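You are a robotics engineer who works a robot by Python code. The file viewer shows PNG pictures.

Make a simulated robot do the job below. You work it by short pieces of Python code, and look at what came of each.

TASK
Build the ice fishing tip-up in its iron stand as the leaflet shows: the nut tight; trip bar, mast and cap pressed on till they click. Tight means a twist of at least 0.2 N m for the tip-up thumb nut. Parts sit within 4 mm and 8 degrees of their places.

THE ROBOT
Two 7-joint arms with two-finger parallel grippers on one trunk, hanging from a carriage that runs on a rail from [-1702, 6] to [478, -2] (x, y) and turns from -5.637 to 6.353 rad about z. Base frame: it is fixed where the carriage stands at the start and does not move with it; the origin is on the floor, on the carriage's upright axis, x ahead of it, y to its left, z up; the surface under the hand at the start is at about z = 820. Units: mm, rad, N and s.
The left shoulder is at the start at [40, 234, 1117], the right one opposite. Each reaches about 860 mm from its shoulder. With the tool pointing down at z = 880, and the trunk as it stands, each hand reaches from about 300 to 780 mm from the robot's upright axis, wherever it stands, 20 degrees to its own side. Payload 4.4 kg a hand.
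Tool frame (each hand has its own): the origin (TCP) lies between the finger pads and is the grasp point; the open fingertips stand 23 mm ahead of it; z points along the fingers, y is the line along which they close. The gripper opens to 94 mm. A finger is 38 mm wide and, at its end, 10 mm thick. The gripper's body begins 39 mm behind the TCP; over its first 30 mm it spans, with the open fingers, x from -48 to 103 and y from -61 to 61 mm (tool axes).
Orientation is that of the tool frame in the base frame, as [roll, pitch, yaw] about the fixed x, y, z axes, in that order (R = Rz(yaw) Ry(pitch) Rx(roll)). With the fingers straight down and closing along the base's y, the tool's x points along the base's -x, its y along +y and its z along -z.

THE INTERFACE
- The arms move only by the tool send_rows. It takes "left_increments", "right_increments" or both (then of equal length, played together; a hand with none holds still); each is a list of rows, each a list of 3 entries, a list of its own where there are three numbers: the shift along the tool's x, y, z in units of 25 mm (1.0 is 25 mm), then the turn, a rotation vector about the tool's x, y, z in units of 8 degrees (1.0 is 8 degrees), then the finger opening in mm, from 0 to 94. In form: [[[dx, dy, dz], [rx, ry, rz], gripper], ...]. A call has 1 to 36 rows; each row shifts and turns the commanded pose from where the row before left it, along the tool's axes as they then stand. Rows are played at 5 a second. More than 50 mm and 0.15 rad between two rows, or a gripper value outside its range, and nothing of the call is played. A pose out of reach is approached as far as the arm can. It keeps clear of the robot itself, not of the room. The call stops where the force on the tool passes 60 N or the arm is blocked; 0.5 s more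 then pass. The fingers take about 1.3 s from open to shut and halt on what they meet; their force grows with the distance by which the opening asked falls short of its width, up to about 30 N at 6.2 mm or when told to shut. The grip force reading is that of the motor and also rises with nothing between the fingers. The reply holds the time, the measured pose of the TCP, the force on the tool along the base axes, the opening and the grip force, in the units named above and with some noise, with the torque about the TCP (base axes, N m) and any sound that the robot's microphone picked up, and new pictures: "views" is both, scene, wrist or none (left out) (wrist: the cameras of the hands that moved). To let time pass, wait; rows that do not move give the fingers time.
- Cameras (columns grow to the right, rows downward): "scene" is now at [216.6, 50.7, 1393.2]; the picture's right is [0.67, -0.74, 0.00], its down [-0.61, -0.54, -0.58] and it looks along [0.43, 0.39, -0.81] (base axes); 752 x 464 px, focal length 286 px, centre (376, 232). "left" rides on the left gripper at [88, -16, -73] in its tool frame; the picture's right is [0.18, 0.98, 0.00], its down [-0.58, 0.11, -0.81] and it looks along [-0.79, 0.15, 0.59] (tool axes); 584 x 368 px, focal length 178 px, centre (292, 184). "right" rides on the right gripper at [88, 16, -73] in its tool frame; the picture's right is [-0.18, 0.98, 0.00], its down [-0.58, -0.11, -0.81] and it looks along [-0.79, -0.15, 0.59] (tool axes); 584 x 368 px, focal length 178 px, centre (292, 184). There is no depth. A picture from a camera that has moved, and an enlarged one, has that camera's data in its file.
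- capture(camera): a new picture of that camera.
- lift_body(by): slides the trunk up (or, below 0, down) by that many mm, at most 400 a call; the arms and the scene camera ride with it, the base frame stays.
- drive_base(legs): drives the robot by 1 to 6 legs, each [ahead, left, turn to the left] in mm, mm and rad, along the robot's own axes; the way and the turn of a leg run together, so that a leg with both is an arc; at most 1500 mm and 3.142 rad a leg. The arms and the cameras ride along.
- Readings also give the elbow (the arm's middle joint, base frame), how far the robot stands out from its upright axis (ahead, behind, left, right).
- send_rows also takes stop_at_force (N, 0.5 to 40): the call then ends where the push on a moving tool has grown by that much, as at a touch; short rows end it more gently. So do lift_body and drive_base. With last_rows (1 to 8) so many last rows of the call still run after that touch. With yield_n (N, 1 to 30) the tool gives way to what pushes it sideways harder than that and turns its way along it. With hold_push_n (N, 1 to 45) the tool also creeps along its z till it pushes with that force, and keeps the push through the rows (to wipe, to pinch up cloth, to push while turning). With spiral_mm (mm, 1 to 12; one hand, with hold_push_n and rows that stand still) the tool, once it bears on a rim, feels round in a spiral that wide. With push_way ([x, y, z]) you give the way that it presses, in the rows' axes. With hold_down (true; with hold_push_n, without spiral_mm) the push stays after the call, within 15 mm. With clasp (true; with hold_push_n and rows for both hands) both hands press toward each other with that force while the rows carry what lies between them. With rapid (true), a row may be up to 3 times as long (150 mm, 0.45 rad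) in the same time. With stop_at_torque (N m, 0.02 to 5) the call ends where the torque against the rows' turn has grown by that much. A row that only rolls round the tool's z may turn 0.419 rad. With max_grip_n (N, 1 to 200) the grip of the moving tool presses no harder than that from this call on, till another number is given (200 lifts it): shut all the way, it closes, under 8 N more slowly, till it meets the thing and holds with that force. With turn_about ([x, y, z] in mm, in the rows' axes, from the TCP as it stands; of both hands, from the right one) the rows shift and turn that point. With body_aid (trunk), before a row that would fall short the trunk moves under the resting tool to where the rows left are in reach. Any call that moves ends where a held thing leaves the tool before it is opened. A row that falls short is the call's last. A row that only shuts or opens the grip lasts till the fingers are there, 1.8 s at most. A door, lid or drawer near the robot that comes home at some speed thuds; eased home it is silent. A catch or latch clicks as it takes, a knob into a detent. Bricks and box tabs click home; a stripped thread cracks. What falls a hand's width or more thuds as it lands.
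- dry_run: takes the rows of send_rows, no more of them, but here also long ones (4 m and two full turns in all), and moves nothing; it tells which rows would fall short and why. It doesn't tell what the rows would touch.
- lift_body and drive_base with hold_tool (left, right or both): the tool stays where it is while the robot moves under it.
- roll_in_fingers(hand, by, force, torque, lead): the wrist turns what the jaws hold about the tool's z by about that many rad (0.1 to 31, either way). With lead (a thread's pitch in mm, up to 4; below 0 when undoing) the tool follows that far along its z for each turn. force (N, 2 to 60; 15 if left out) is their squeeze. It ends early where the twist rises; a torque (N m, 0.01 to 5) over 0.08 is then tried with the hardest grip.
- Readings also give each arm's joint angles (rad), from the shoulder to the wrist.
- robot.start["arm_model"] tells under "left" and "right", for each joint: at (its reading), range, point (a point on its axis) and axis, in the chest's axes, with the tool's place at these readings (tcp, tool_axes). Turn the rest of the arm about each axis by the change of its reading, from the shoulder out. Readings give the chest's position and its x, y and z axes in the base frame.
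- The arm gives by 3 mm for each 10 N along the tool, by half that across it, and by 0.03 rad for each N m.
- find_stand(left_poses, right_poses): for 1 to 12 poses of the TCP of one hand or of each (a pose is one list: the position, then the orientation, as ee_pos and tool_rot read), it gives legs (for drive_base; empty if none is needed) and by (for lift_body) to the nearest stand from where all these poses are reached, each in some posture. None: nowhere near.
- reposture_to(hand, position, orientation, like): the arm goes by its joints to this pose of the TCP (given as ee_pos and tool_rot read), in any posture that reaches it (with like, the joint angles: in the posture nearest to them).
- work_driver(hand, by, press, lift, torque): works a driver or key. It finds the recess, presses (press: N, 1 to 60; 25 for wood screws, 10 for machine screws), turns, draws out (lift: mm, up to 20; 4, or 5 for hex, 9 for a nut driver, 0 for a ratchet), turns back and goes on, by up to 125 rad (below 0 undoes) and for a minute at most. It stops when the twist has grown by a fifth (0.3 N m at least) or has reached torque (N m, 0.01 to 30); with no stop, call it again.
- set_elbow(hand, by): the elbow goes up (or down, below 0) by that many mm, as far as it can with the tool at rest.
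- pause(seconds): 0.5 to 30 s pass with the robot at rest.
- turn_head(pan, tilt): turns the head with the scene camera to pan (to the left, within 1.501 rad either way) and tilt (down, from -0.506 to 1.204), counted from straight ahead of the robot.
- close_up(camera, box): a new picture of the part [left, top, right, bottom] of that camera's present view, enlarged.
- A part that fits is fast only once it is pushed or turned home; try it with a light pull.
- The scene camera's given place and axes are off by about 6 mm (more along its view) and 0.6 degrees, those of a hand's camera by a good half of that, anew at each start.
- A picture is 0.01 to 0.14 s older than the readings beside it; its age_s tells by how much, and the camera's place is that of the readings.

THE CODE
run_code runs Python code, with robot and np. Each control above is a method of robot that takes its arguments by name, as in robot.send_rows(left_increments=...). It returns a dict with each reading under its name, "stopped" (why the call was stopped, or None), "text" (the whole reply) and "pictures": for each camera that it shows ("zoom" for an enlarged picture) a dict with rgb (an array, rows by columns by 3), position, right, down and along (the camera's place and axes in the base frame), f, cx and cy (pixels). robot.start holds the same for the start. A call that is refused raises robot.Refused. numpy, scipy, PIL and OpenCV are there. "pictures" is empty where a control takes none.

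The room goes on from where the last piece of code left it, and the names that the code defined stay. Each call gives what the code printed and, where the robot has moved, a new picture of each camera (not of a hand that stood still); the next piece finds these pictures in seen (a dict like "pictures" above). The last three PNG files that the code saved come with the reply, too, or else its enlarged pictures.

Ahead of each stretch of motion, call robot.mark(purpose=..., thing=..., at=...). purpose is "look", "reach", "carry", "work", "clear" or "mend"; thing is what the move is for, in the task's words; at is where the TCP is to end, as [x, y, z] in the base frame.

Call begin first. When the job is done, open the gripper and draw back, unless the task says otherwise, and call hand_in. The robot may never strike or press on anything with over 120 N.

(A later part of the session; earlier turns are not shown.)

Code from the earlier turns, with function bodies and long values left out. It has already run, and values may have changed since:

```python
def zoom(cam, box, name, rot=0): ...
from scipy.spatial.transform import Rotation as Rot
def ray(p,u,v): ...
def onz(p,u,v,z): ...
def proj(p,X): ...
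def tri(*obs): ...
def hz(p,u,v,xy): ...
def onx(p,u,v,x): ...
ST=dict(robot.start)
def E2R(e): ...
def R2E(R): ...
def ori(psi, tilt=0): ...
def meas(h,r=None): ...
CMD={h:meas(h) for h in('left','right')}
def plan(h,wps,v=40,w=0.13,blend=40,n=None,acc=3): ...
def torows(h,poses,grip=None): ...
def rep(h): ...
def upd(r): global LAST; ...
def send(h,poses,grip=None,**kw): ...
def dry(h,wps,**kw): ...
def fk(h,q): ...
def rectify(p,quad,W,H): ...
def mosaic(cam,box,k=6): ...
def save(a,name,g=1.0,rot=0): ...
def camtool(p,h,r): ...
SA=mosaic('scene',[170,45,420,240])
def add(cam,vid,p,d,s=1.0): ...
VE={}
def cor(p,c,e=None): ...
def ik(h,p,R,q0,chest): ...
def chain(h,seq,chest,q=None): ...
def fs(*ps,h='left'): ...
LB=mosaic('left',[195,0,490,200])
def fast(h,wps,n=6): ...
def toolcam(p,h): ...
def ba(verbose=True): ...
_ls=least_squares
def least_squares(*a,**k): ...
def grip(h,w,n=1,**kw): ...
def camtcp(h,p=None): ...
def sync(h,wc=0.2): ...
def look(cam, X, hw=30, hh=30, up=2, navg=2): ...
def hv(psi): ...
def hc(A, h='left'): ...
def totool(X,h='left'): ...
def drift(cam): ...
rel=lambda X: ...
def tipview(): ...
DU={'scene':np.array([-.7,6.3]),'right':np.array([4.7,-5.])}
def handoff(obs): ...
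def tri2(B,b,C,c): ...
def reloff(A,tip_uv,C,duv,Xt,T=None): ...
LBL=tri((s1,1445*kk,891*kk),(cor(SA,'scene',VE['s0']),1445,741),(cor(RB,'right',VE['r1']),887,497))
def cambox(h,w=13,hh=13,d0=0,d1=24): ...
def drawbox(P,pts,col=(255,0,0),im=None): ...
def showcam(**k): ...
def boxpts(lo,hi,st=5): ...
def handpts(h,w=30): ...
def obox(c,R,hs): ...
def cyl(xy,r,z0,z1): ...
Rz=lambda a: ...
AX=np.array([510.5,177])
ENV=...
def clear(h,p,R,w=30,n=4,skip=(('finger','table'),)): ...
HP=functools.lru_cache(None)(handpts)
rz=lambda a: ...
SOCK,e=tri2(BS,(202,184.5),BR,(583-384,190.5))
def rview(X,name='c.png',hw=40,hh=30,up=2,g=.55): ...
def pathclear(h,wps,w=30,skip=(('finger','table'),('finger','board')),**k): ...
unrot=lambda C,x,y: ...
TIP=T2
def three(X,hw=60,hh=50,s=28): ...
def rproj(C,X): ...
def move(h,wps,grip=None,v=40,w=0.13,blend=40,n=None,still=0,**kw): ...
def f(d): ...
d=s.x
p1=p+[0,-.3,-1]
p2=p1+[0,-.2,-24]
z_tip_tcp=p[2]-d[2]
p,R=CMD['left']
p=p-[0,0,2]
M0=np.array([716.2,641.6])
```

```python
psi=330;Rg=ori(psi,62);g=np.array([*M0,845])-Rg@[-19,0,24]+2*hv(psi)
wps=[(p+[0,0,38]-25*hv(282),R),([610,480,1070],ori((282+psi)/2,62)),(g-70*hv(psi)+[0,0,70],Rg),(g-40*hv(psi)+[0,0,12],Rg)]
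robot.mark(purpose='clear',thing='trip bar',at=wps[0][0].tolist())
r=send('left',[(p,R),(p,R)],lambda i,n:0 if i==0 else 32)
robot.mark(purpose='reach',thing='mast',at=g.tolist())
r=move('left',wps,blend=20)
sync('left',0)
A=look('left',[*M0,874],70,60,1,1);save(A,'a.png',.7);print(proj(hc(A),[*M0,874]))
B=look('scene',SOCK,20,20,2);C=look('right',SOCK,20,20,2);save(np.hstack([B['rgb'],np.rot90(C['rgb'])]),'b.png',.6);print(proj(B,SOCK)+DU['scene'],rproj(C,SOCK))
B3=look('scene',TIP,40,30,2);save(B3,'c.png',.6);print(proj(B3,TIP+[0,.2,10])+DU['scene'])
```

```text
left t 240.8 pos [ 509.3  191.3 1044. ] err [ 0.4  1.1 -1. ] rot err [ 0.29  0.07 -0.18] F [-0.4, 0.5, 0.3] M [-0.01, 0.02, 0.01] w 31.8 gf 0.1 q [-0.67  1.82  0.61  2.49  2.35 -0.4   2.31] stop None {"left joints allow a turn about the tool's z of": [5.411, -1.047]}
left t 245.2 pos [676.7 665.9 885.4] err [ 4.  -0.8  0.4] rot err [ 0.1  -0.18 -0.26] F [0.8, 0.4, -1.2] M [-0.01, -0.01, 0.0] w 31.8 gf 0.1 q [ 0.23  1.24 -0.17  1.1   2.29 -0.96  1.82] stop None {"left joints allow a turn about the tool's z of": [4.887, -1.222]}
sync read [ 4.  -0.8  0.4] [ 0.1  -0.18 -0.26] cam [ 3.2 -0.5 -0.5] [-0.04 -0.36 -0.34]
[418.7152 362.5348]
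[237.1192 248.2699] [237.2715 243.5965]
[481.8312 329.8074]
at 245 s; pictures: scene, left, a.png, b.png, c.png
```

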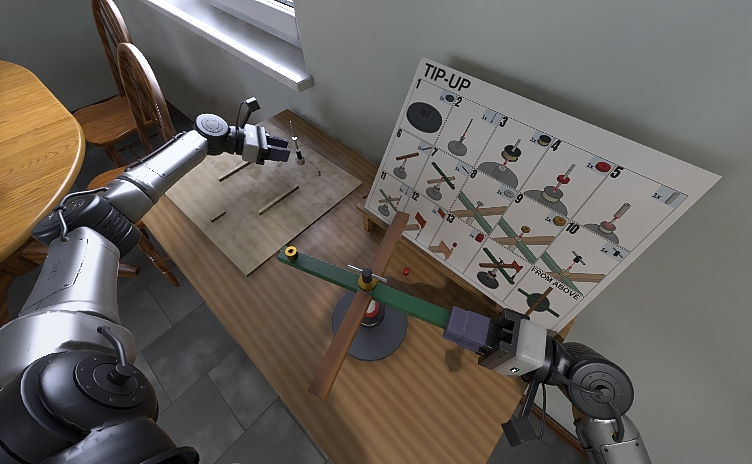

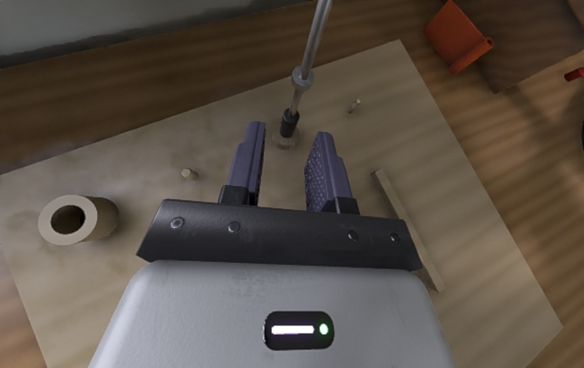

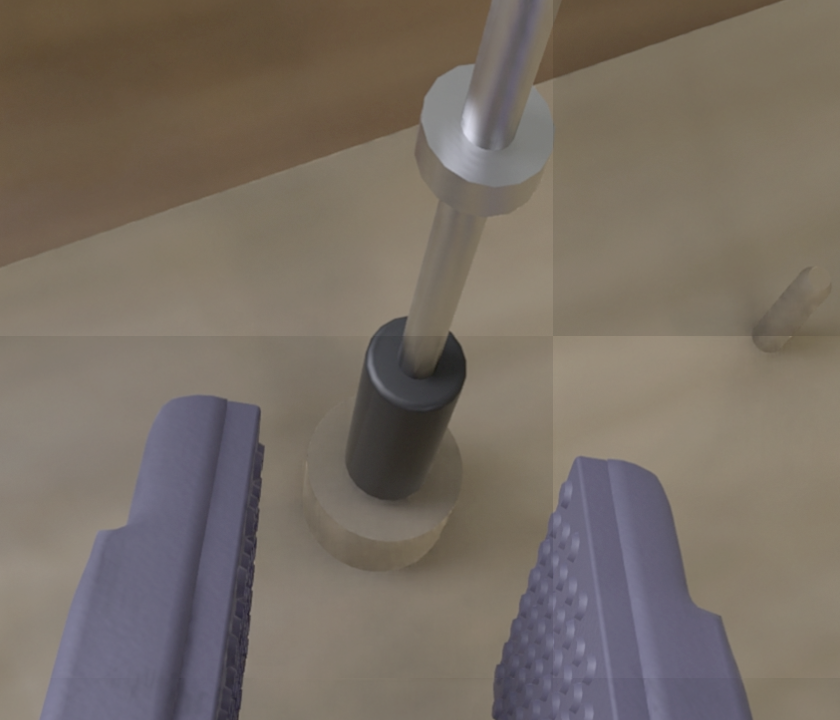

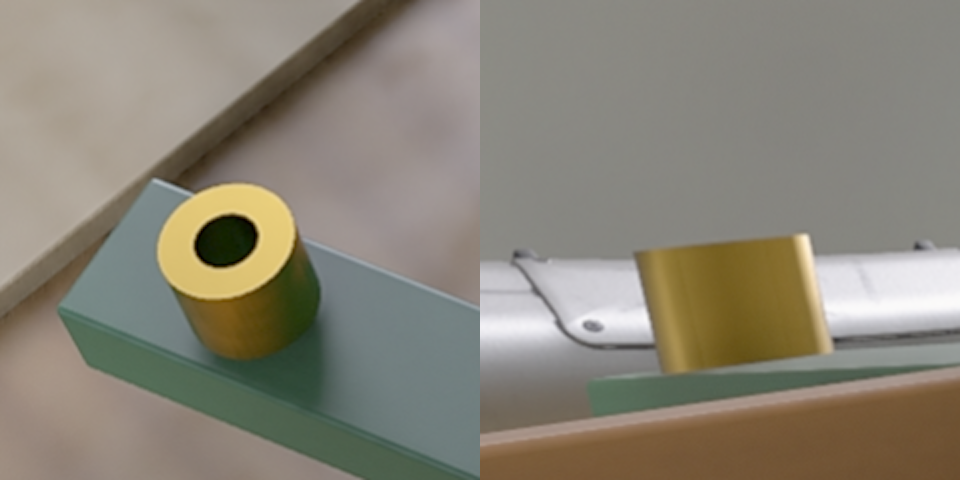

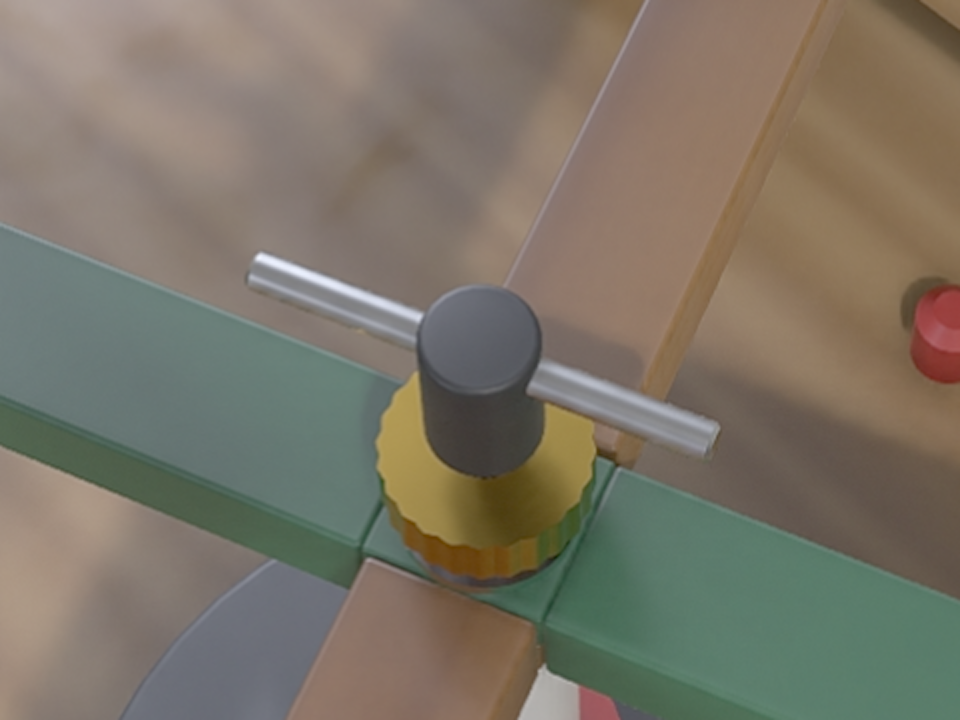

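```python
SOCK2,e=tri2(B,(226,241),C,unrot(C,241,242.5));print(SOCK2,e,SOCK,ST['left_elbow'])
c=hc(A);X=onz(c,416.5,362,874.3);X2=onz(c,488,125,912.8);print(X,X2,'holder top',hz(c,385,468,X))
LFg=mosaic('left',[415,0,510,85]);LFc=hc(LFg)
g=np.array([*X[:2],845])-Rg@[-19,0,24]+2*hv(psi)
r=move('left',[(g-15*hv(psi)+[0,0,2],Rg),(g,Rg)],v=18,blend=7)
r=grip('left',0,2);sync('left',0)
A=look('left',X+[0,0,45],70,70,1,1);save(A,'a.png',.6);print(proj(hc(A),X2),proj(hc(A),[*X2[:2],962.6]));save(LFg,'b.png',.6)
```

```text
[ 466.6661  306.7558 1005.8389] [0.3, 0.3] [ 466.6967  304.7225 1005.796 ] [265.7, 586.3, 997.6]
[716.2268 641.9472 874.3   ] [716.9909 641.291  912.8   ] holder top [716.1779 641.8911 843.4561]
left t 246.5 pos [707.5 647.9 873.7] err [0.2 0.8 0.7] rot err [0.41 0.03 0.16] F [0.5, 0.7, -0.6] M [0.0, -0.01, -0.03] w 31.8 gf 0.1 q [ 0.37  1.17 -0.27  1.07  2.18 -0.94  1.87] stop None {"left joints allow a turn about the tool's z of": [4.887, -1.222]}
left t 247.7 pos [707.4 647.9 873.6] err [0.1 0.8 0.6] rot err [0.41 0.03 0.27] F [-0.2, -0.3, -0.7] M [-0.02, 0.0, 0.01] w 11.4 gf 30.3 q [ 0.37  1.17 -0.26  1.07  2.18 -0.94  1.87] stop None {'left_mean force': [0.13, 0.17, -0.11], 'right_mean force': [0.11, -0.2, -0.08], "left joints allow a turn about the tool's z of": [4.887, -1.222]}
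sync read [0.1 0.8 0.6] [0.41 0.03 0.27] cam [1.  1.2 0.1] [0.38 0.09 0.19]
[397.3717 441.1795] [ 818.4871 -354.4843]
at 248 s; pictures: scene, left, a.png, b.png
```

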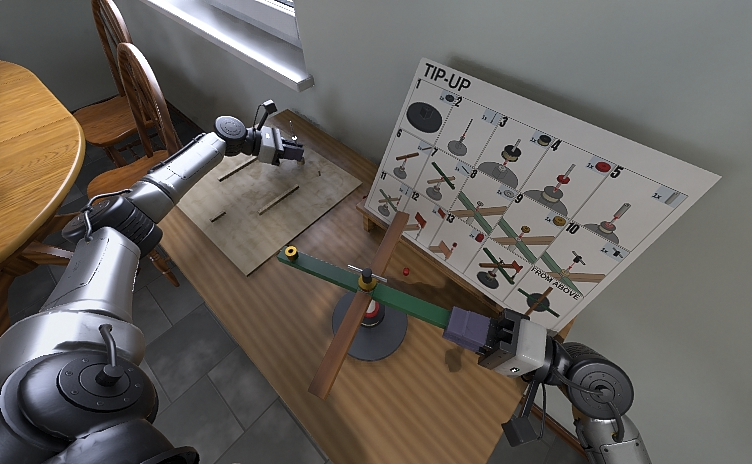

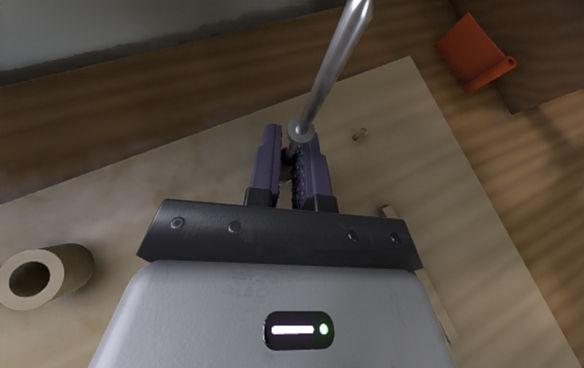

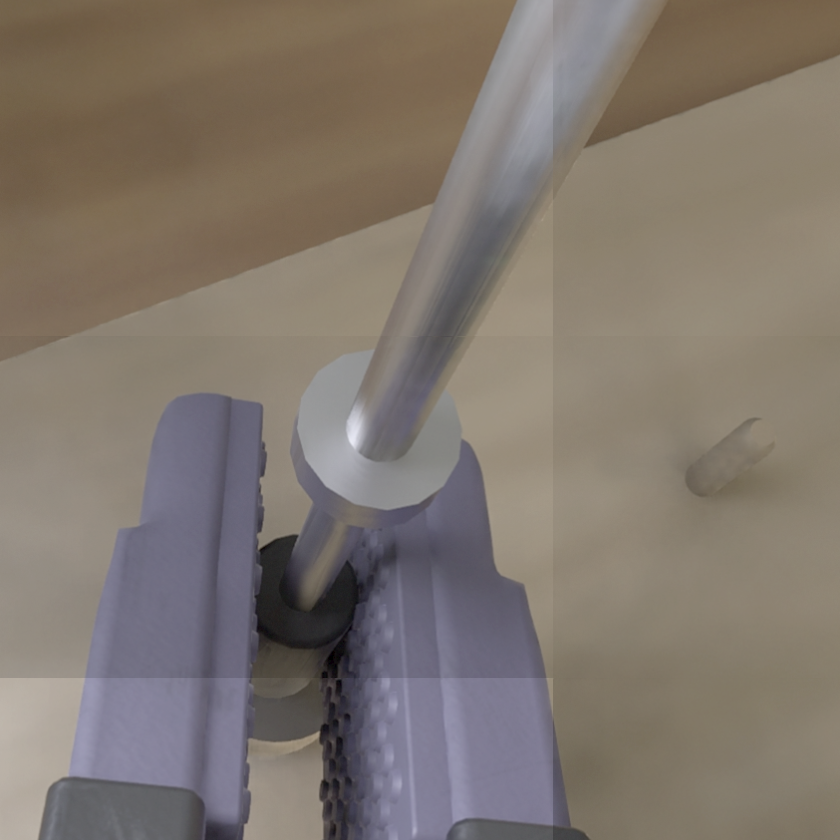

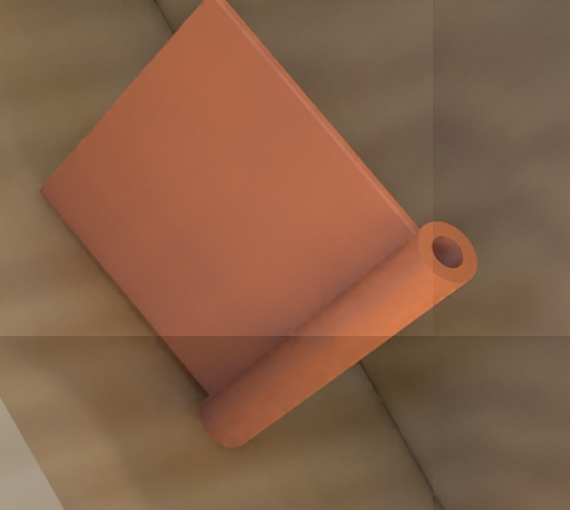

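```python
SOCK=SOCK2;c=hc(A);X=onz(c,306,591,874.3);X2=onz(c,380.5,430,912.8);ax=(X2-X)/np.linalg.norm(X2-X);print(X,X2,np.degrees(ax[:2]))
p,R=CMD['left'];bot_t=totool(X-[0,0,47.3]);print(bot_t)
Rp=Rot.from_rotvec(np.radians([-.5,.2,0])).as_matrix()@Rz(255-psi)@R;tp=SOCK+[1,0,7]-Rp@bot_t
robot.mark(purpose='carry',thing='mast',at=tp.tolist())
r=move('left',[(p+[0,0,55],R),([580,480,1075],ori(290,62)),(tp+[15,25,22],Rp),(tp,Rp)],blend=22)
sync('left',0)
A,B,C=three(SOCK+[0,0,14],s=28)
print(proj(hc(A),SOCK),proj(B,SOCK)+DU['scene'],rproj(C,SOCK),ST['left_elbow'])
```

```text
[717.6385 642.3119 874.3   ] [718.2    642.0916 912.8   ] [ 0.8356 -0.3278]
[-35.4836   0.4339  31.9673]
left t 251.6 pos [ 469.9  318.6 1061.8] err [-1.   0.5  2.7] rot err [-0.36 -0.02 -0.08] F [-0.9, -0.3, -0.1] M [0.05, 0.0, 0.01] w 11.4 gf 30.3 q [-0.25  1.42  0.42  2.21  2.57 -1.39  1.91] stop None {"left joints allow a turn about the tool's z of": [5.585, -1.047]}
sync read [-1.   0.5  2.7] [-0.36 -0.02 -0.08] cam [-0.1  1.3  0.5] [-0.18 -0.11 -0.14]
[348.8235 327.9412] [359.2474 395.4522] [358.5996 447.2819] [224.3, 604.0, 1064.8]
at 252 s; pictures: scene, left, a.png, b.png
```

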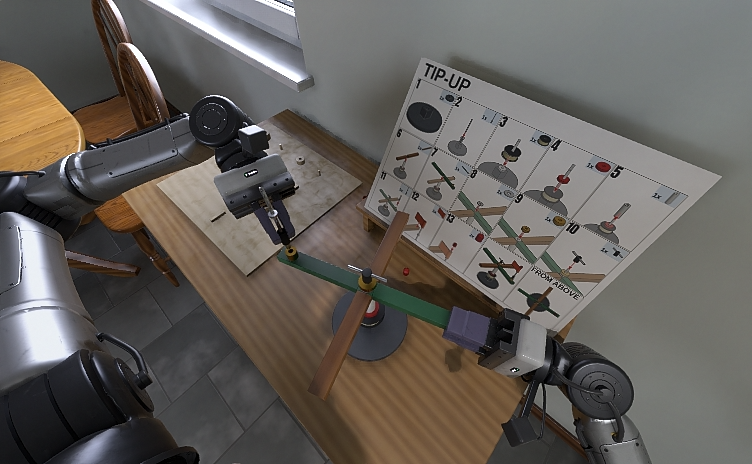

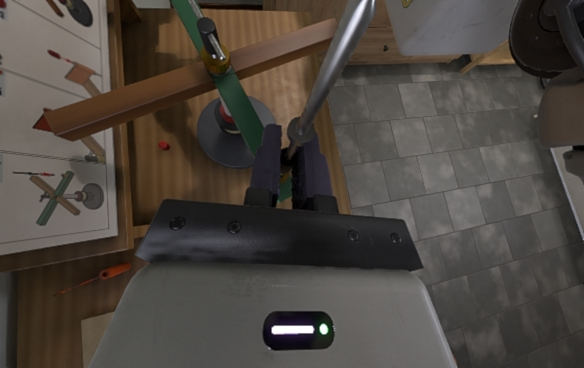

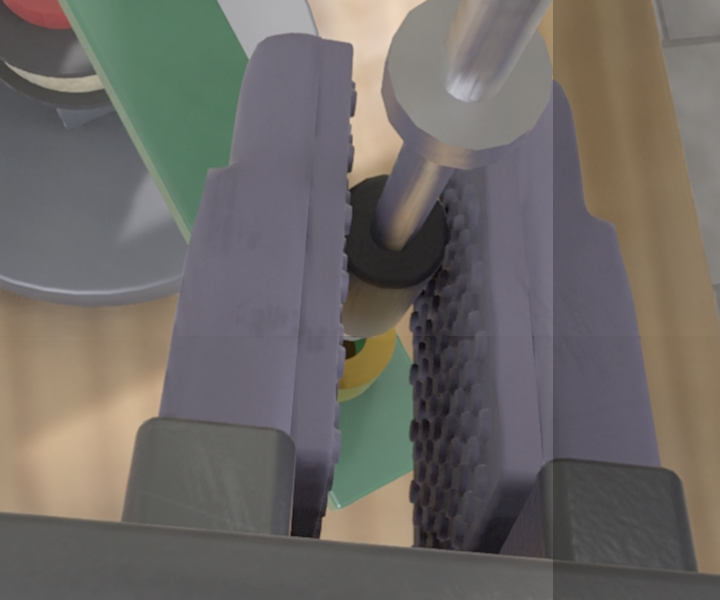

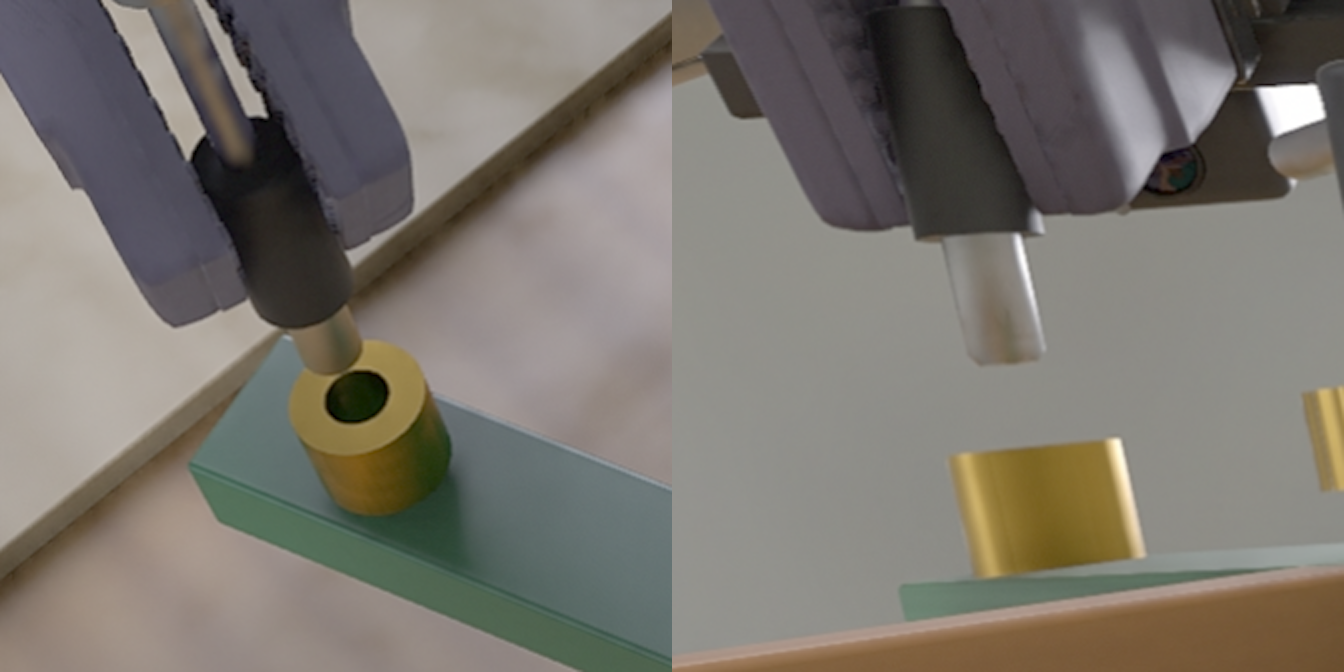

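```python
def rel2(B,b,b0,C,c,c0,T):
    f=lambda d:np.r_[proj(B,T+d)-proj(B,T)-(np.array(b)-b0),rproj(C,T+d)-rproj(C,T)-(np.array(c)-c0)]
    s=_ls(f,np.zeros(3));print(s.x.round(2),'res',s.fun.round(1));return s.x
b0,c0=np.array([357.5,396.5]),np.array([364,447])
d=rel2(B,(331.5,347.5),b0,C,(334.5,353),c0,SOCK);d2=rel2(B,(302,284),b0,C,(307,235),c0,SOCK);d3=rel2(B,(240,157),b0,C,(250,10),c0,SOCK)
p,R=CMD['left'];print('kin',p+R@bot_t-SOCK,'hand',p+R@bot_t-onz(hc(A),339,334,SOCK[2]))
```

```text
[-0.63  0.07 12.59] res [-1.   1.4  1.3 -0.8]
[-0.67 -0.01 27.9 ] res [-0.8  1.   0.9 -0.6]
[-1.14 -0.17 56.42] res [-0.5  0.6  0.7 -0.4]
kin [0.4999 0.7032 8.645 ] hand [-1.2064 -0.0384  8.645 ]
at 252 s; pictures: none, as the robot has not moved
```

```python
p1=p+[.8,0,-2];p2=p1+[0,0,-30];z0=p[2]
robot.mark(purpose='work',thing='mast',at=(p-[0,0,28]).tolist())
r=send('left',[(p1,R)]+[(p1+(p2-p1)*s,R) for s in np.linspace(0,1,14)[1:]],stop_at_force=6)
sync('left',0);print('down',z0-CMD['left'][0][2],ST['right_ft_force'],ST['right_moment'])
A,B,C=three(SOCK+[0,0,14],s=28)
```

```text
left t 255.1 pos [ 472.5  318.7 1033.5] err [ 1.3 -0.3  4.8] rot err [ 0.01 -0.04  0.08] F [0.1, -0.1, 1.1] M [-0.1, -0.04, 0.01] w 11.4 gf 30.1 q [-0.28  1.39  0.37  2.21  2.52 -1.38  1.87] stop stopped in row 14 (left hand): the force on the tool changed by as much as was asked; the commanded pose now lies on the row's line, as far along as the tool got {"left joints allow a turn about the tool's z of": [5.411, -1.222], 'heard': 'snap', 'stopped in row 14 (left hand)': "the force on the tool changed by as much as was asked; the commanded pose now lies on the row's line, as far along as the tool got"}
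sync read [0. 0. 0.] [0. 0. 0.] cam [-2.  -0.1 -0.6] [-0.11 -0.06 -0.05]
down 27.528405048958803 [-0.7, 0.9, -0.3] [0.0, 0.0, -0.01]
at 255 s; pictures: scene, left, a.png, b.png
```

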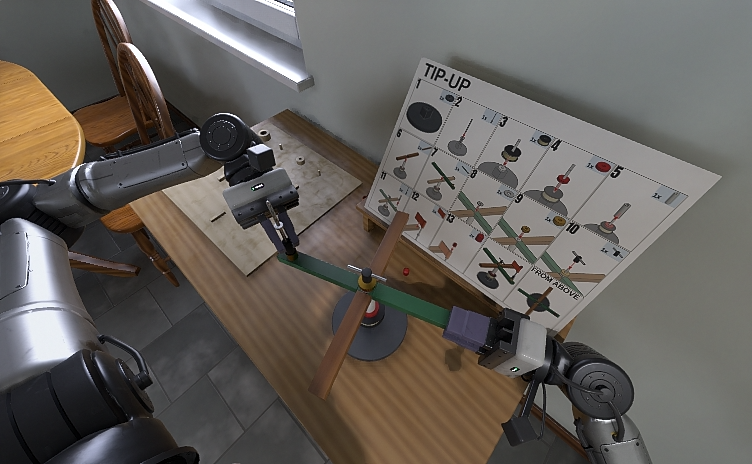

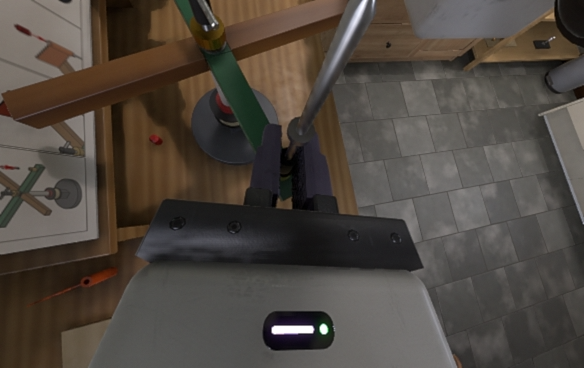

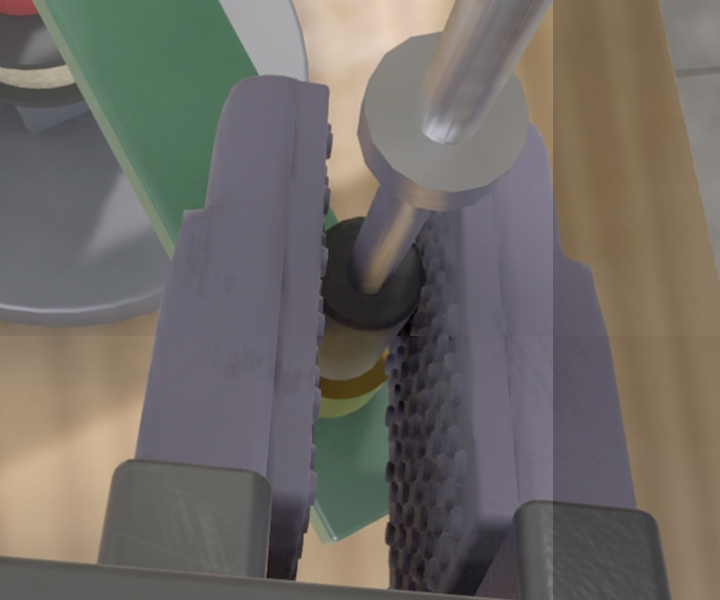

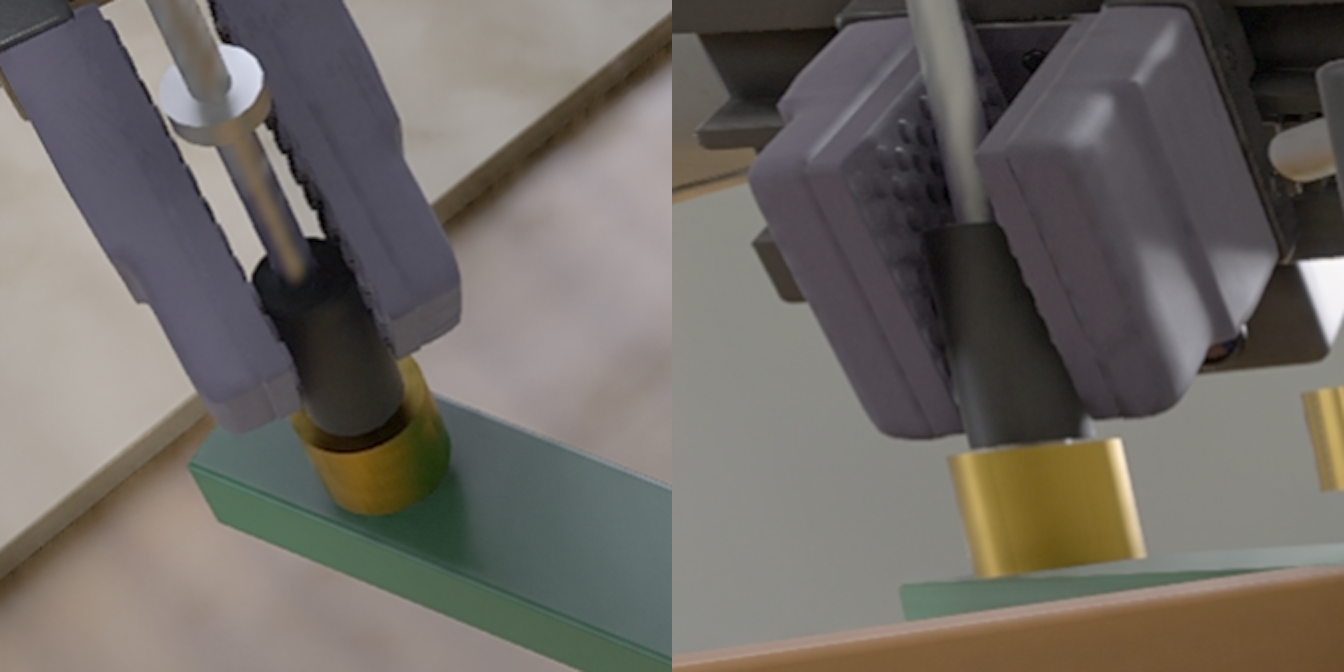

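```python
p,R=CMD['left']
robot.mark(purpose='work',thing='mast',at=(p+[0,0,2]).tolist())
r=send('left',[(p+[0,0,z],R) for z in(.7,1.4,2,2,2,2)])
C=rview(SOCK+[0,0,5],hw=20,hh=20)
FL,e=tri((LFc,447.5,252),(cor(LB,'left',VE['l1']),270,804),(cor(SA,'scene',VE['s0']),1416,714));print(FL,e)
ce=onz(LFc,40,190,821);fa=np.degrees(np.arctan2(*(ce-FL)[[1,0]]));print(ce,fa,hz(LFc,226,420,FL))
for k_ in('mast','mcol','mfoot'):ENV.pop(k_,None)
cloth=obox([*(FL+38*hv(12.7))[:2],840],Rz(12.7),[31,.8,18]);res=[]
rx=lambda a:Rot.from_rotvec([np.radians(a),0,0]).as_matrix()
for psi in(170,178,185,193,200):
  for t in(-20,-10,0,10):
    for ro in(-8,-5,0,5,8):
      for x0 in(-10,0,10):
        R_=ori(psi,t)@rx(ro);q=FL-R_@[x0,0,8]
        if cloth(q+HP('left',11)['finger']@R_.T).min()<.5:continue
        c=clear('left',q,R_,24);res.append((c[0][0],psi,t,ro,x0,c[:3]))
for ro in(0,5,8):
  for x in sorted([x for x in res if abs(x[3])==ro],reverse=True)[:4]:print(x)
```

```text
left t 256.3 pos [ 470.5  318.7 1033.8] err [-1.   0.1 -1.4] rot err [ 0.23  0.03 -0.08] F [0.6, 0.6, -2.1] M [0.01, -0.03, 0.03] w 11.4 gf 30.2 q [-0.27  1.4   0.37  2.21  2.52 -1.38  1.87] stop None {'left_mean force': [0.44, 0.15, -2.75], 'right_mean force': [0.05, -0.25, -0.21], "left joints allow a turn about the tool's z of": [5.411, -1.222]}
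W 480
[722.6924 389.0172 859.5945] [0.8, 0.5, 0.8]
[786.084  405.3853 821.    ] 14.47783369746035 [722.7355 389.026  820.1252]
(-1.4, 185, 0, 0, 10, [(-1.4, 'rail', 'shelf'), (-1.2, 'wrist', 'leaf'), (2.8, 'body', 'leaf')])
(-1.4, 170, 0, 0, -10, [(-1.4, 'rail', 'shelf'), (-0.9, 'wrist', 'leaf'), (3.6, 'rail', 'leaf')])
(-1.9, 200, 0, 0, 10, [(-1.9, 'wrist', 'leaf'), (-1.4, 'rail', 'shelf'), (3.6, 'finger', 'shelf')])
(-2.3, 185, 0, 0, -10, [(-2.3, 'wrist', 'leaf'), (-1.5, 'body', 'leaf'), (-1.4, 'rail', 'shelf')])
(1.6, 193, 0, 5, 10, [(1.6, 'rail', 'shelf'), (6.2, 'finger', 'shelf'), (9.0, 'wrist', 'leaf')])
(1.6, 185, 0, 5, 0, [(1.6, 'rail', 'shelf'), (6.0, 'finger', 'shelf'), (7.3, 'body', 'leaf')])
(1.6, 185, 0, 5, -10, [(1.6, 'rail', 'shelf'), (5.1, 'body', 'leaf'), (5.2, 'finger', 'shelf')])
(1.6, 178, 0, 5, -10, [(1.6, 'rail', 'shelf'), (4.2, 'rail', 'leaf'), (7.3, 'finger', 'shelf')])
(3.2, 200, 0, 8, 10, [(3.2, 'rail', 'shelf'), (7.5, 'finger', 'shelf'), (12.6, 'rail', 'foot')])
(3.2, 193, 0, 8, 10, [(3.2, 'rail', 'shelf'), (7.8, 'finger', 'shelf'), (12.6, 'rail', 'foot')])
(3.2, 185, 0, 8, -10, [(3.2, 'rail', 'shelf'), (5.7, 'rail', 'leaf'), (6.8, 'finger', 'shelf')])
(3.1, 193, 0, 8, 0, [(3.1, 'rail', 'shelf'), (5.5, 'finger', 'shelf'), (9.5, 'body', 'leaf')])
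at 256 s; pictures: scene, c.png
```

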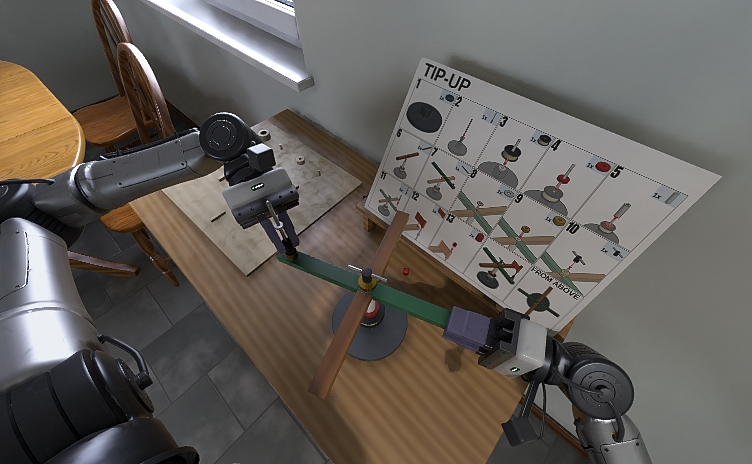

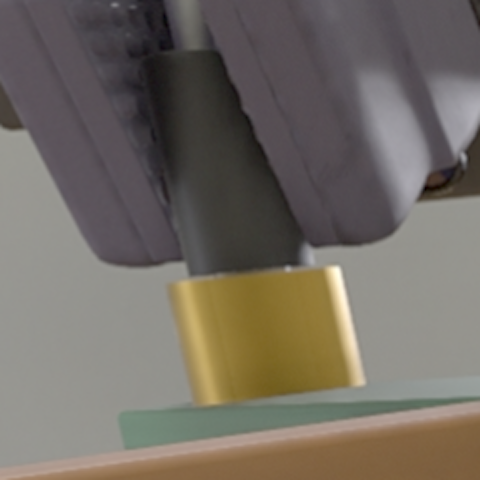

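```python
sync('left',0)
LS=mosaic('left',[0,205,150,320]);LSc=hc(LS);save(LS,'a.png',.5)
print([proj(LSc,x).round() for x in([660,356.2,908],[722,358,908],LBL[0],FL)])
MS=SOCK+[1.3,0,0]
ENV.update(mast=cyl(MS,3.5,1005,1126),mcol=cyl(MS,7,1070,1076),mfoot=cyl(MS,6.5,1005,1037))
p,R=CMD['left'];Rg=ori(193.5)@rx(7);g=FL-Rg@[5,0,11.5]
wps=[(p-45*hv(255)+[0,0,10],R),([660,470,1030],ori(215,15)),(g-70*Rg[:,2]+[0,20,0],Rg),(g-22*Rg[:,2]+[0,3,0],Rg)]
tp=MS+[0,0,178]
fast('left',wps+[(g,Rg),(g+[0,40,90],Rg),(tp+[40,40,20],ori(109)),(tp-[0,0,55],ori(109))],4);pathclear('left',wps+[(g,Rg)],24,blend=20)
```

```text
sync read [-1.   0.1 -1.4] [ 0.23  0.03 -0.08] cam [-0.5  0.4 -2.2] [ 0.13  0.1  -0.01]
[array([669., 290.]), array([260., 379.]), array([593., 194.]), array([529., 458.])]
every row is in reach
18 [((5.1, 'finger', 'mfoot'), 0), ((5.9, 'finger', 'shelf'), 17), ((7.3, 'finger', 'shelf'), 16), ((12.0, 'rail', 'leaf'), 15), ((12.1, 'finger', 'mfoot'), 1)]
at 256 s; pictures: scene, a.png
```

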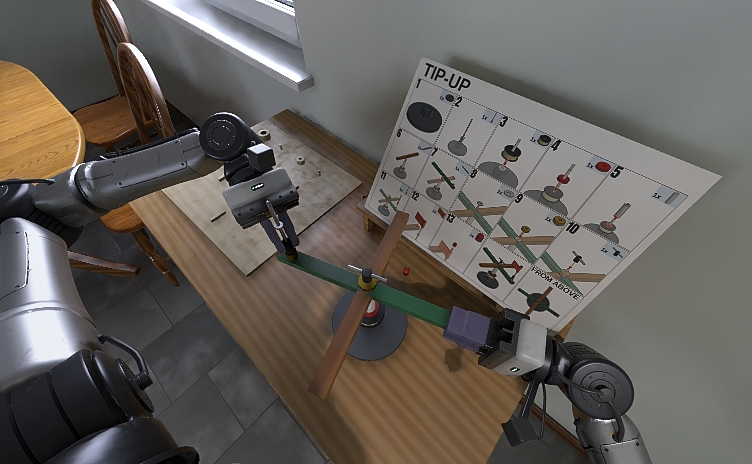

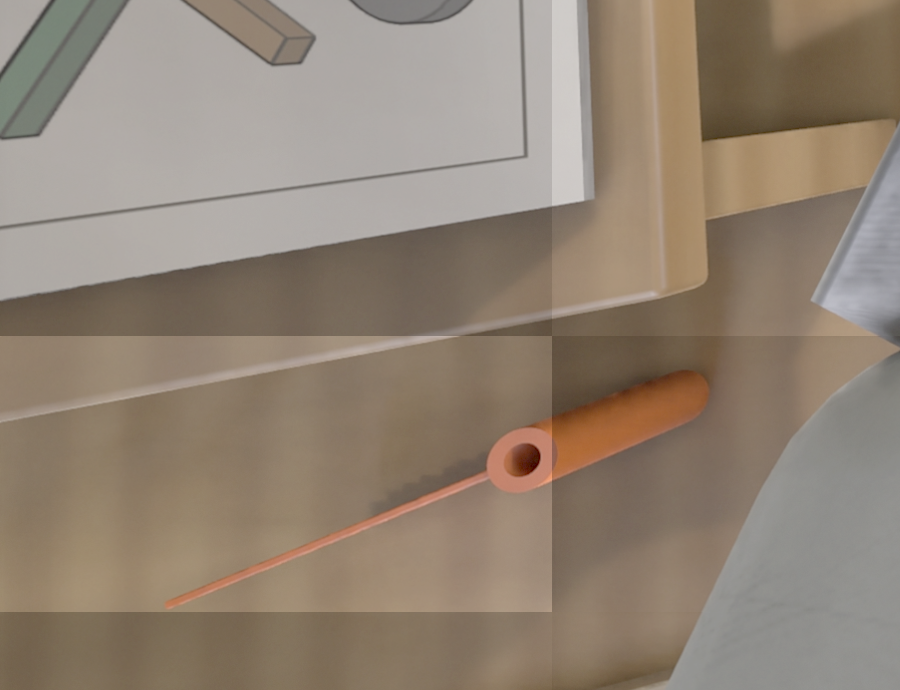

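```python
a,b=onz(LSc,522,459,860),onz(LSc,166,606,859);fa=np.degrees(np.arctan2(*(b-a)[[1,0]]));print(a,fa,onz(LSc,260,377,907),onz(LSc,662,296,907))
ENV['shelf']=obox([760.5,128.5,899],np.eye(3),[100,229.5,9])
p=p-[0,0,1.3]
robot.mark(purpose='clear',thing='mast',at=wps[0][0].tolist())
r=send('left',[(p,R),(p,R)],lambda i,n:0 if i==0 else 28)
robot.mark(purpose='reach',thing='flag',at=g.tolist())
wps[-1]=(g-24*Rg[:,2]+[0,5,0],Rg)
r=move('left',wps,blend=20,grip=lambda i,n:28 if i<6 else 20)
sync('left',0)
A=look('left',FL,70,60,1,1);save(A,'a.png',.6);print(proj(hc(A),FL))
MT=SOCK+[0,1,119.5]
B=look('scene',MT-[0,0,25],30,30,2);C=look('right',MT-[0,0,25],30,30,2);save(np.hstack([B['rgb'],np.rot90(C['rgb'])]),'b.png',.6);print(proj(B,MT)+DU['scene'],rproj(C,MT),C['rgb'].shape)
```

```text
[723.5929 388.8684 860.    ] 12.635815702534204 [723.0097 357.695  907.    ] [661.9482 357.0559 907.    ]
left t 257.2 pos [ 470.4  318.6 1033.8] err [-0.4 -0.3  1.7] rot err [ 0.05 -0.03 -0.03] F [0.0, -0.2, 0.6] M [0.0, -0.04, -0.03] w 27.7 gf 0.1 q [-0.27  1.4   0.37  2.21  2.52 -1.38  1.87] stop None {"left joints allow a turn about the tool's z of": [5.411, -1.222]}
left t 261.2 pos [726.7 399.  895.5] err [ 0.2 -0.4  0.7] rot err [-0.26  0.47 -0.  ] F [-0.1, 0.7, 0.0] M [0.0, 0.01, 0.01] w 19.7 gf 0.0 q [-1.07  2.31  0.56  1.53  2.13 -0.94  0.56] stop None {"left joints allow a turn about the tool's z of": [3.491, -2.618]}
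sync read [ 0.2 -0.4  0.7] [-0.26  0.47 -0.  ] cam [-1.  -1.3 -0.9] [-0.17  0.43 -0.02]
[421.8368 353.683 ]
[288.205 216.336] [185.4516 150.7262] (600, 720, 3)
at 261 s; pictures: scene, left, a.png, b.png
```

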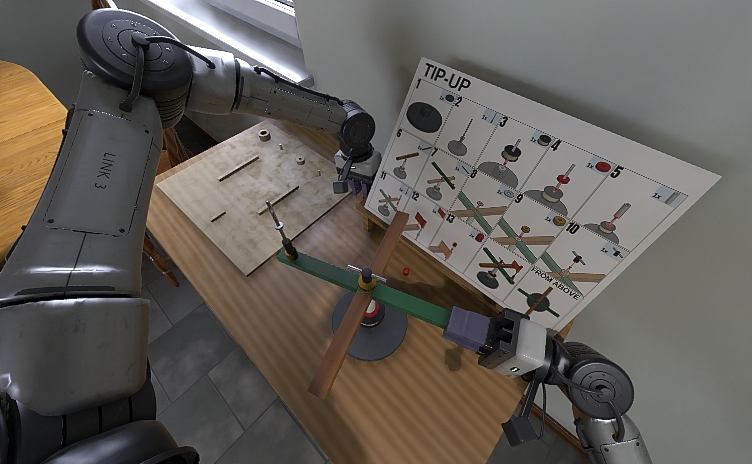

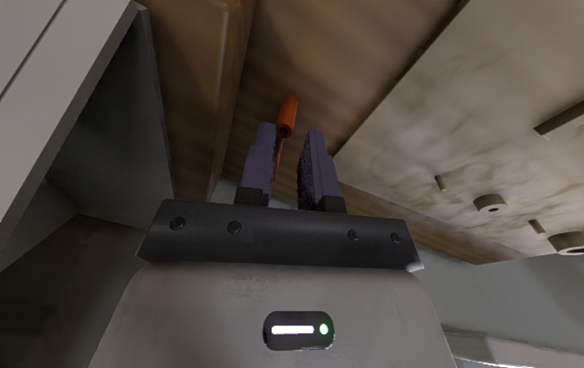

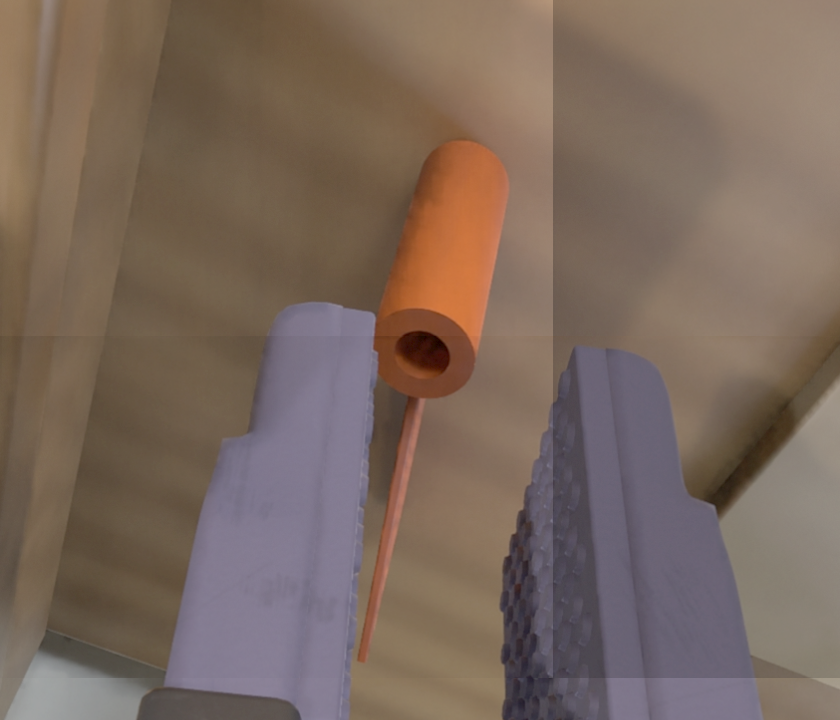

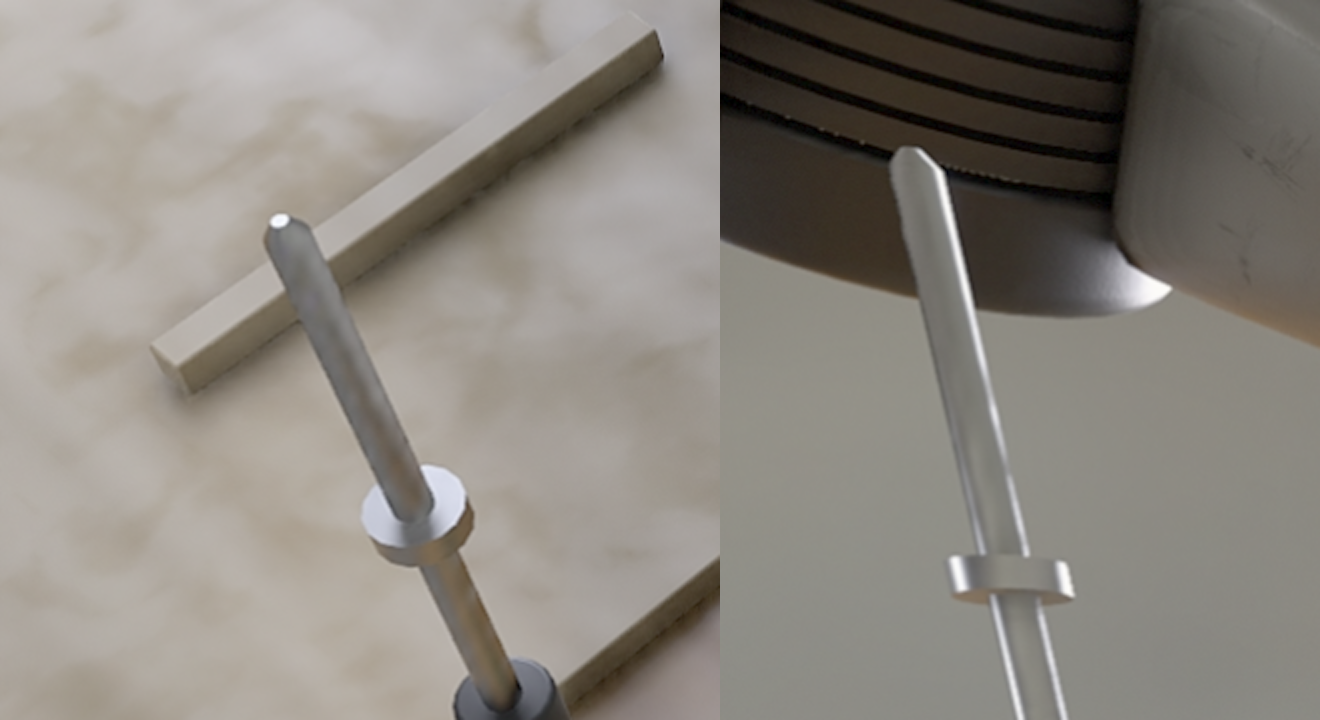

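```python
MT,e=tri2(B,(279.5,221),C,unrot(C,189,149));MC,e2=tri2(B,(415,506),C,unrot(C,289,564));print(MT,e,MC,e2,SOCK)
c=hc(A);X=onz(c,422.5,355,859.8);print(X)
g=X-Rg@[5,0,11.5]+[0,.3,0]
r=move('left',[(g-14*Rg[:,2],Rg),(g,Rg)],v=6,blend=3,stop_at_force=5)
assert not r['stopped']
r=grip('left',0,2);sync('left',0)
A=look('left',X,70,70,1,1);save(A,'a.png',.55);print(proj(hc(A),X))
```

```text
[ 466.3547  307.9637 1125.4477] [0.7, 0.7] [ 466.7305  307.4559 1075.3742] [0.7, 0.7] [ 466.6661  306.7558 1005.8389]
[722.6795 389.1322 859.8   ]
left t 263.0 pos [727.6 392.9 872.7] err [0.4 0.9 1.5] rot err [ 0.16 -0.02 -0.  ] F [-0.4, 0.1, 0.5] M [0.0, -0.02, 0.01] w 19.7 gf 0.1 q [-1.11  2.33  0.56  1.53  2.11 -0.89  0.58] stop None {"left joints allow a turn about the tool's z of": [3.491, -2.618]}
left t 264.0 pos [727.4 392.6 872.4] err [0.2 0.6 1.2] rot err [ 0.18 -0.37 -0.06] F [0.4, 0.0, 0.5] M [0.01, 0.0, -0.02] w 12.1 gf 29.5 q [-1.11  2.33  0.56  1.53  2.1  -0.88  0.58] stop None {'left_mean force': [0.08, -0.1, -0.05], 'right_mean force': [-0.07, -0.18, -0.01], "left joints allow a turn about the tool's z of": [3.491, -2.618]}
sync read [0.2 0.6 1.2] [ 0.18 -0.37 -0.06] cam [-0.2  1.2  1. ] [ 0.19 -0.37 -0.03]
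[425.6656 418.4734]
at 264 s; pictures: scene, left, a.png
```

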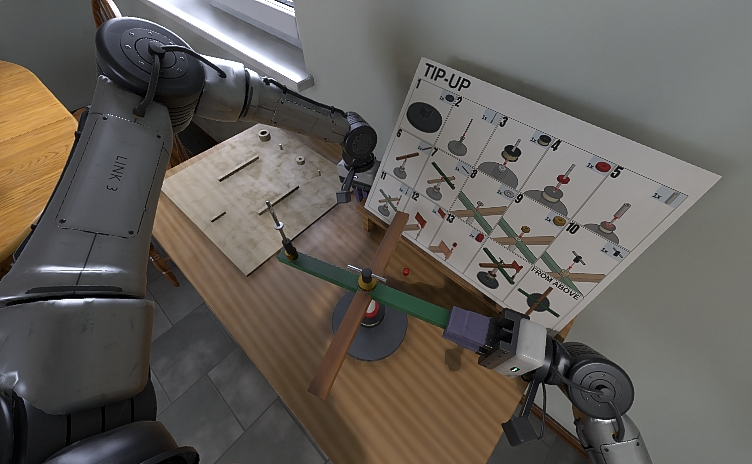

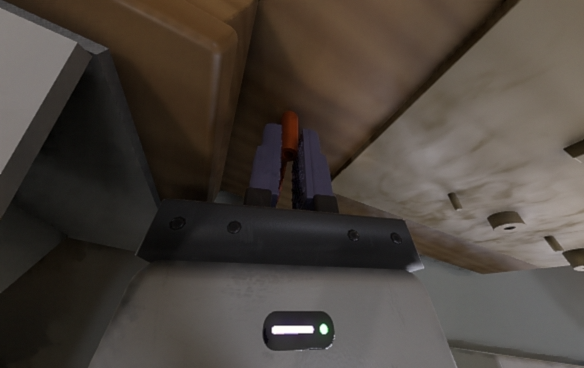

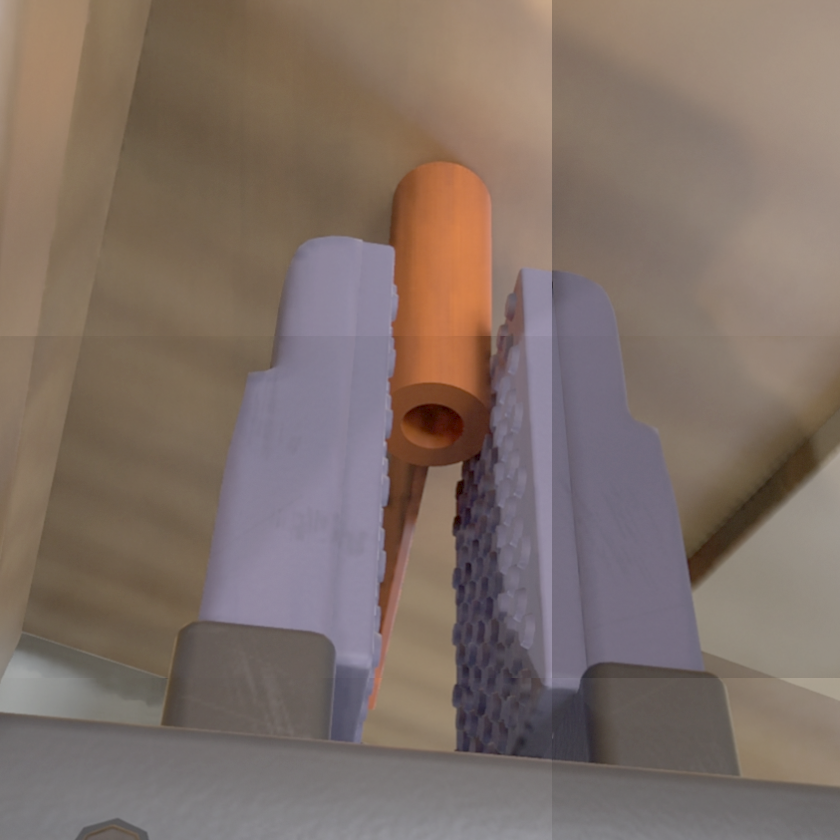

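```python
t=cor(toolcam(A,'left'),'left');top_t=onz(t,432,425,12.2);bot_t=onz(t,442,201,52.2);c1,c2=onz(t,424,466,13),onz(t,373,708,13);print(top_t,bot_t,c1,c2)
ca=np.degrees(np.arctan2(-(c2-top_t)[1],-(c2-top_t)[0]));print('cloth off',ca)
p,R=CMD['left'];Rp=Rot.from_rotvec(np.radians([-.5,0,0])).as_matrix()@ori(109+ca);print(np.degrees(np.arctan2(*(Rp@(c2-top_t))[[1,0]])))
tp=MT+[1.2,.4,8]-Rp@bot_t
wps=[(p-28*R[:,2]+[0,4,0],R),(p+[-25,55,120],ori(188)@rx(6)),(tp+[50,45,22],ori(118)),(tp,Rp)];pathclear('left',wps,12,blend=20)
robot.mark(purpose='carry',thing='flag',at=tp.tolist())
r=move('left',wps,blend=20)
sync('left',0)
def three(X,hw=60,hh=50,s=28):
    A=look('left',X,hw,hh,1,1);B=look('scene',X,s,s,2);C=look('right',X,s,s,2)
    save(A,'a.png',.6);save(np.hstack([B['rgb'],np.rot90(C['rgb'])]),'b.png',.6);return A,B,C
A,B,C=three(MT+[0,0,10],s=30)
print(proj(hc(A),MT),proj(B,MT)+DU['scene'],rproj(C,MT),ST['left_elbow'])
```

```text
[ 4.9994 -0.308  12.2   ] [ 6.471  0.359 52.2  ] [-2.3633 -0.0236 13.    ] [-57.5167   0.7658  13.    ]
cloth off -0.9840438257060267
-71.00141108602443
18 [((11.8, 'rail', 'leaf'), 1), ((12.1, 'body', 'leaf'), 0), ((21.3, 'rail', 'leaf'), 2), ((35.7, 'finger', 'mast'), 17), ((38.7, 'finger', 'mast'), 16)]
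left t 268.1 pos [ 470.1  303.1 1186.5] err [0.9 0.5 0.8] rot err [ 0.14 -0.02 -0.07] F [-0.5, 0.5, -0.9] M [0.01, 0.01, 0.0] w 12.1 gf 30.1 q [-0.21  2.05  0.81  2.26  2.3  -1.66 -0.29] stop None {"left joints allow a turn about the tool's z of": [2.793, -3.665]}
sync read [0.9 0.5 0.8] [ 0.14 -0.02 -0.07] cam [-0.3 -0.2  0. ] [ 0.13  0.22 -0.06]
[352.8193 253.8602] [392.2358 432.2933] [182.2024 450.0978] [270.1, 557.2, 1301.0]
at 268 s; pictures: scene, left, a.png, b.png
```

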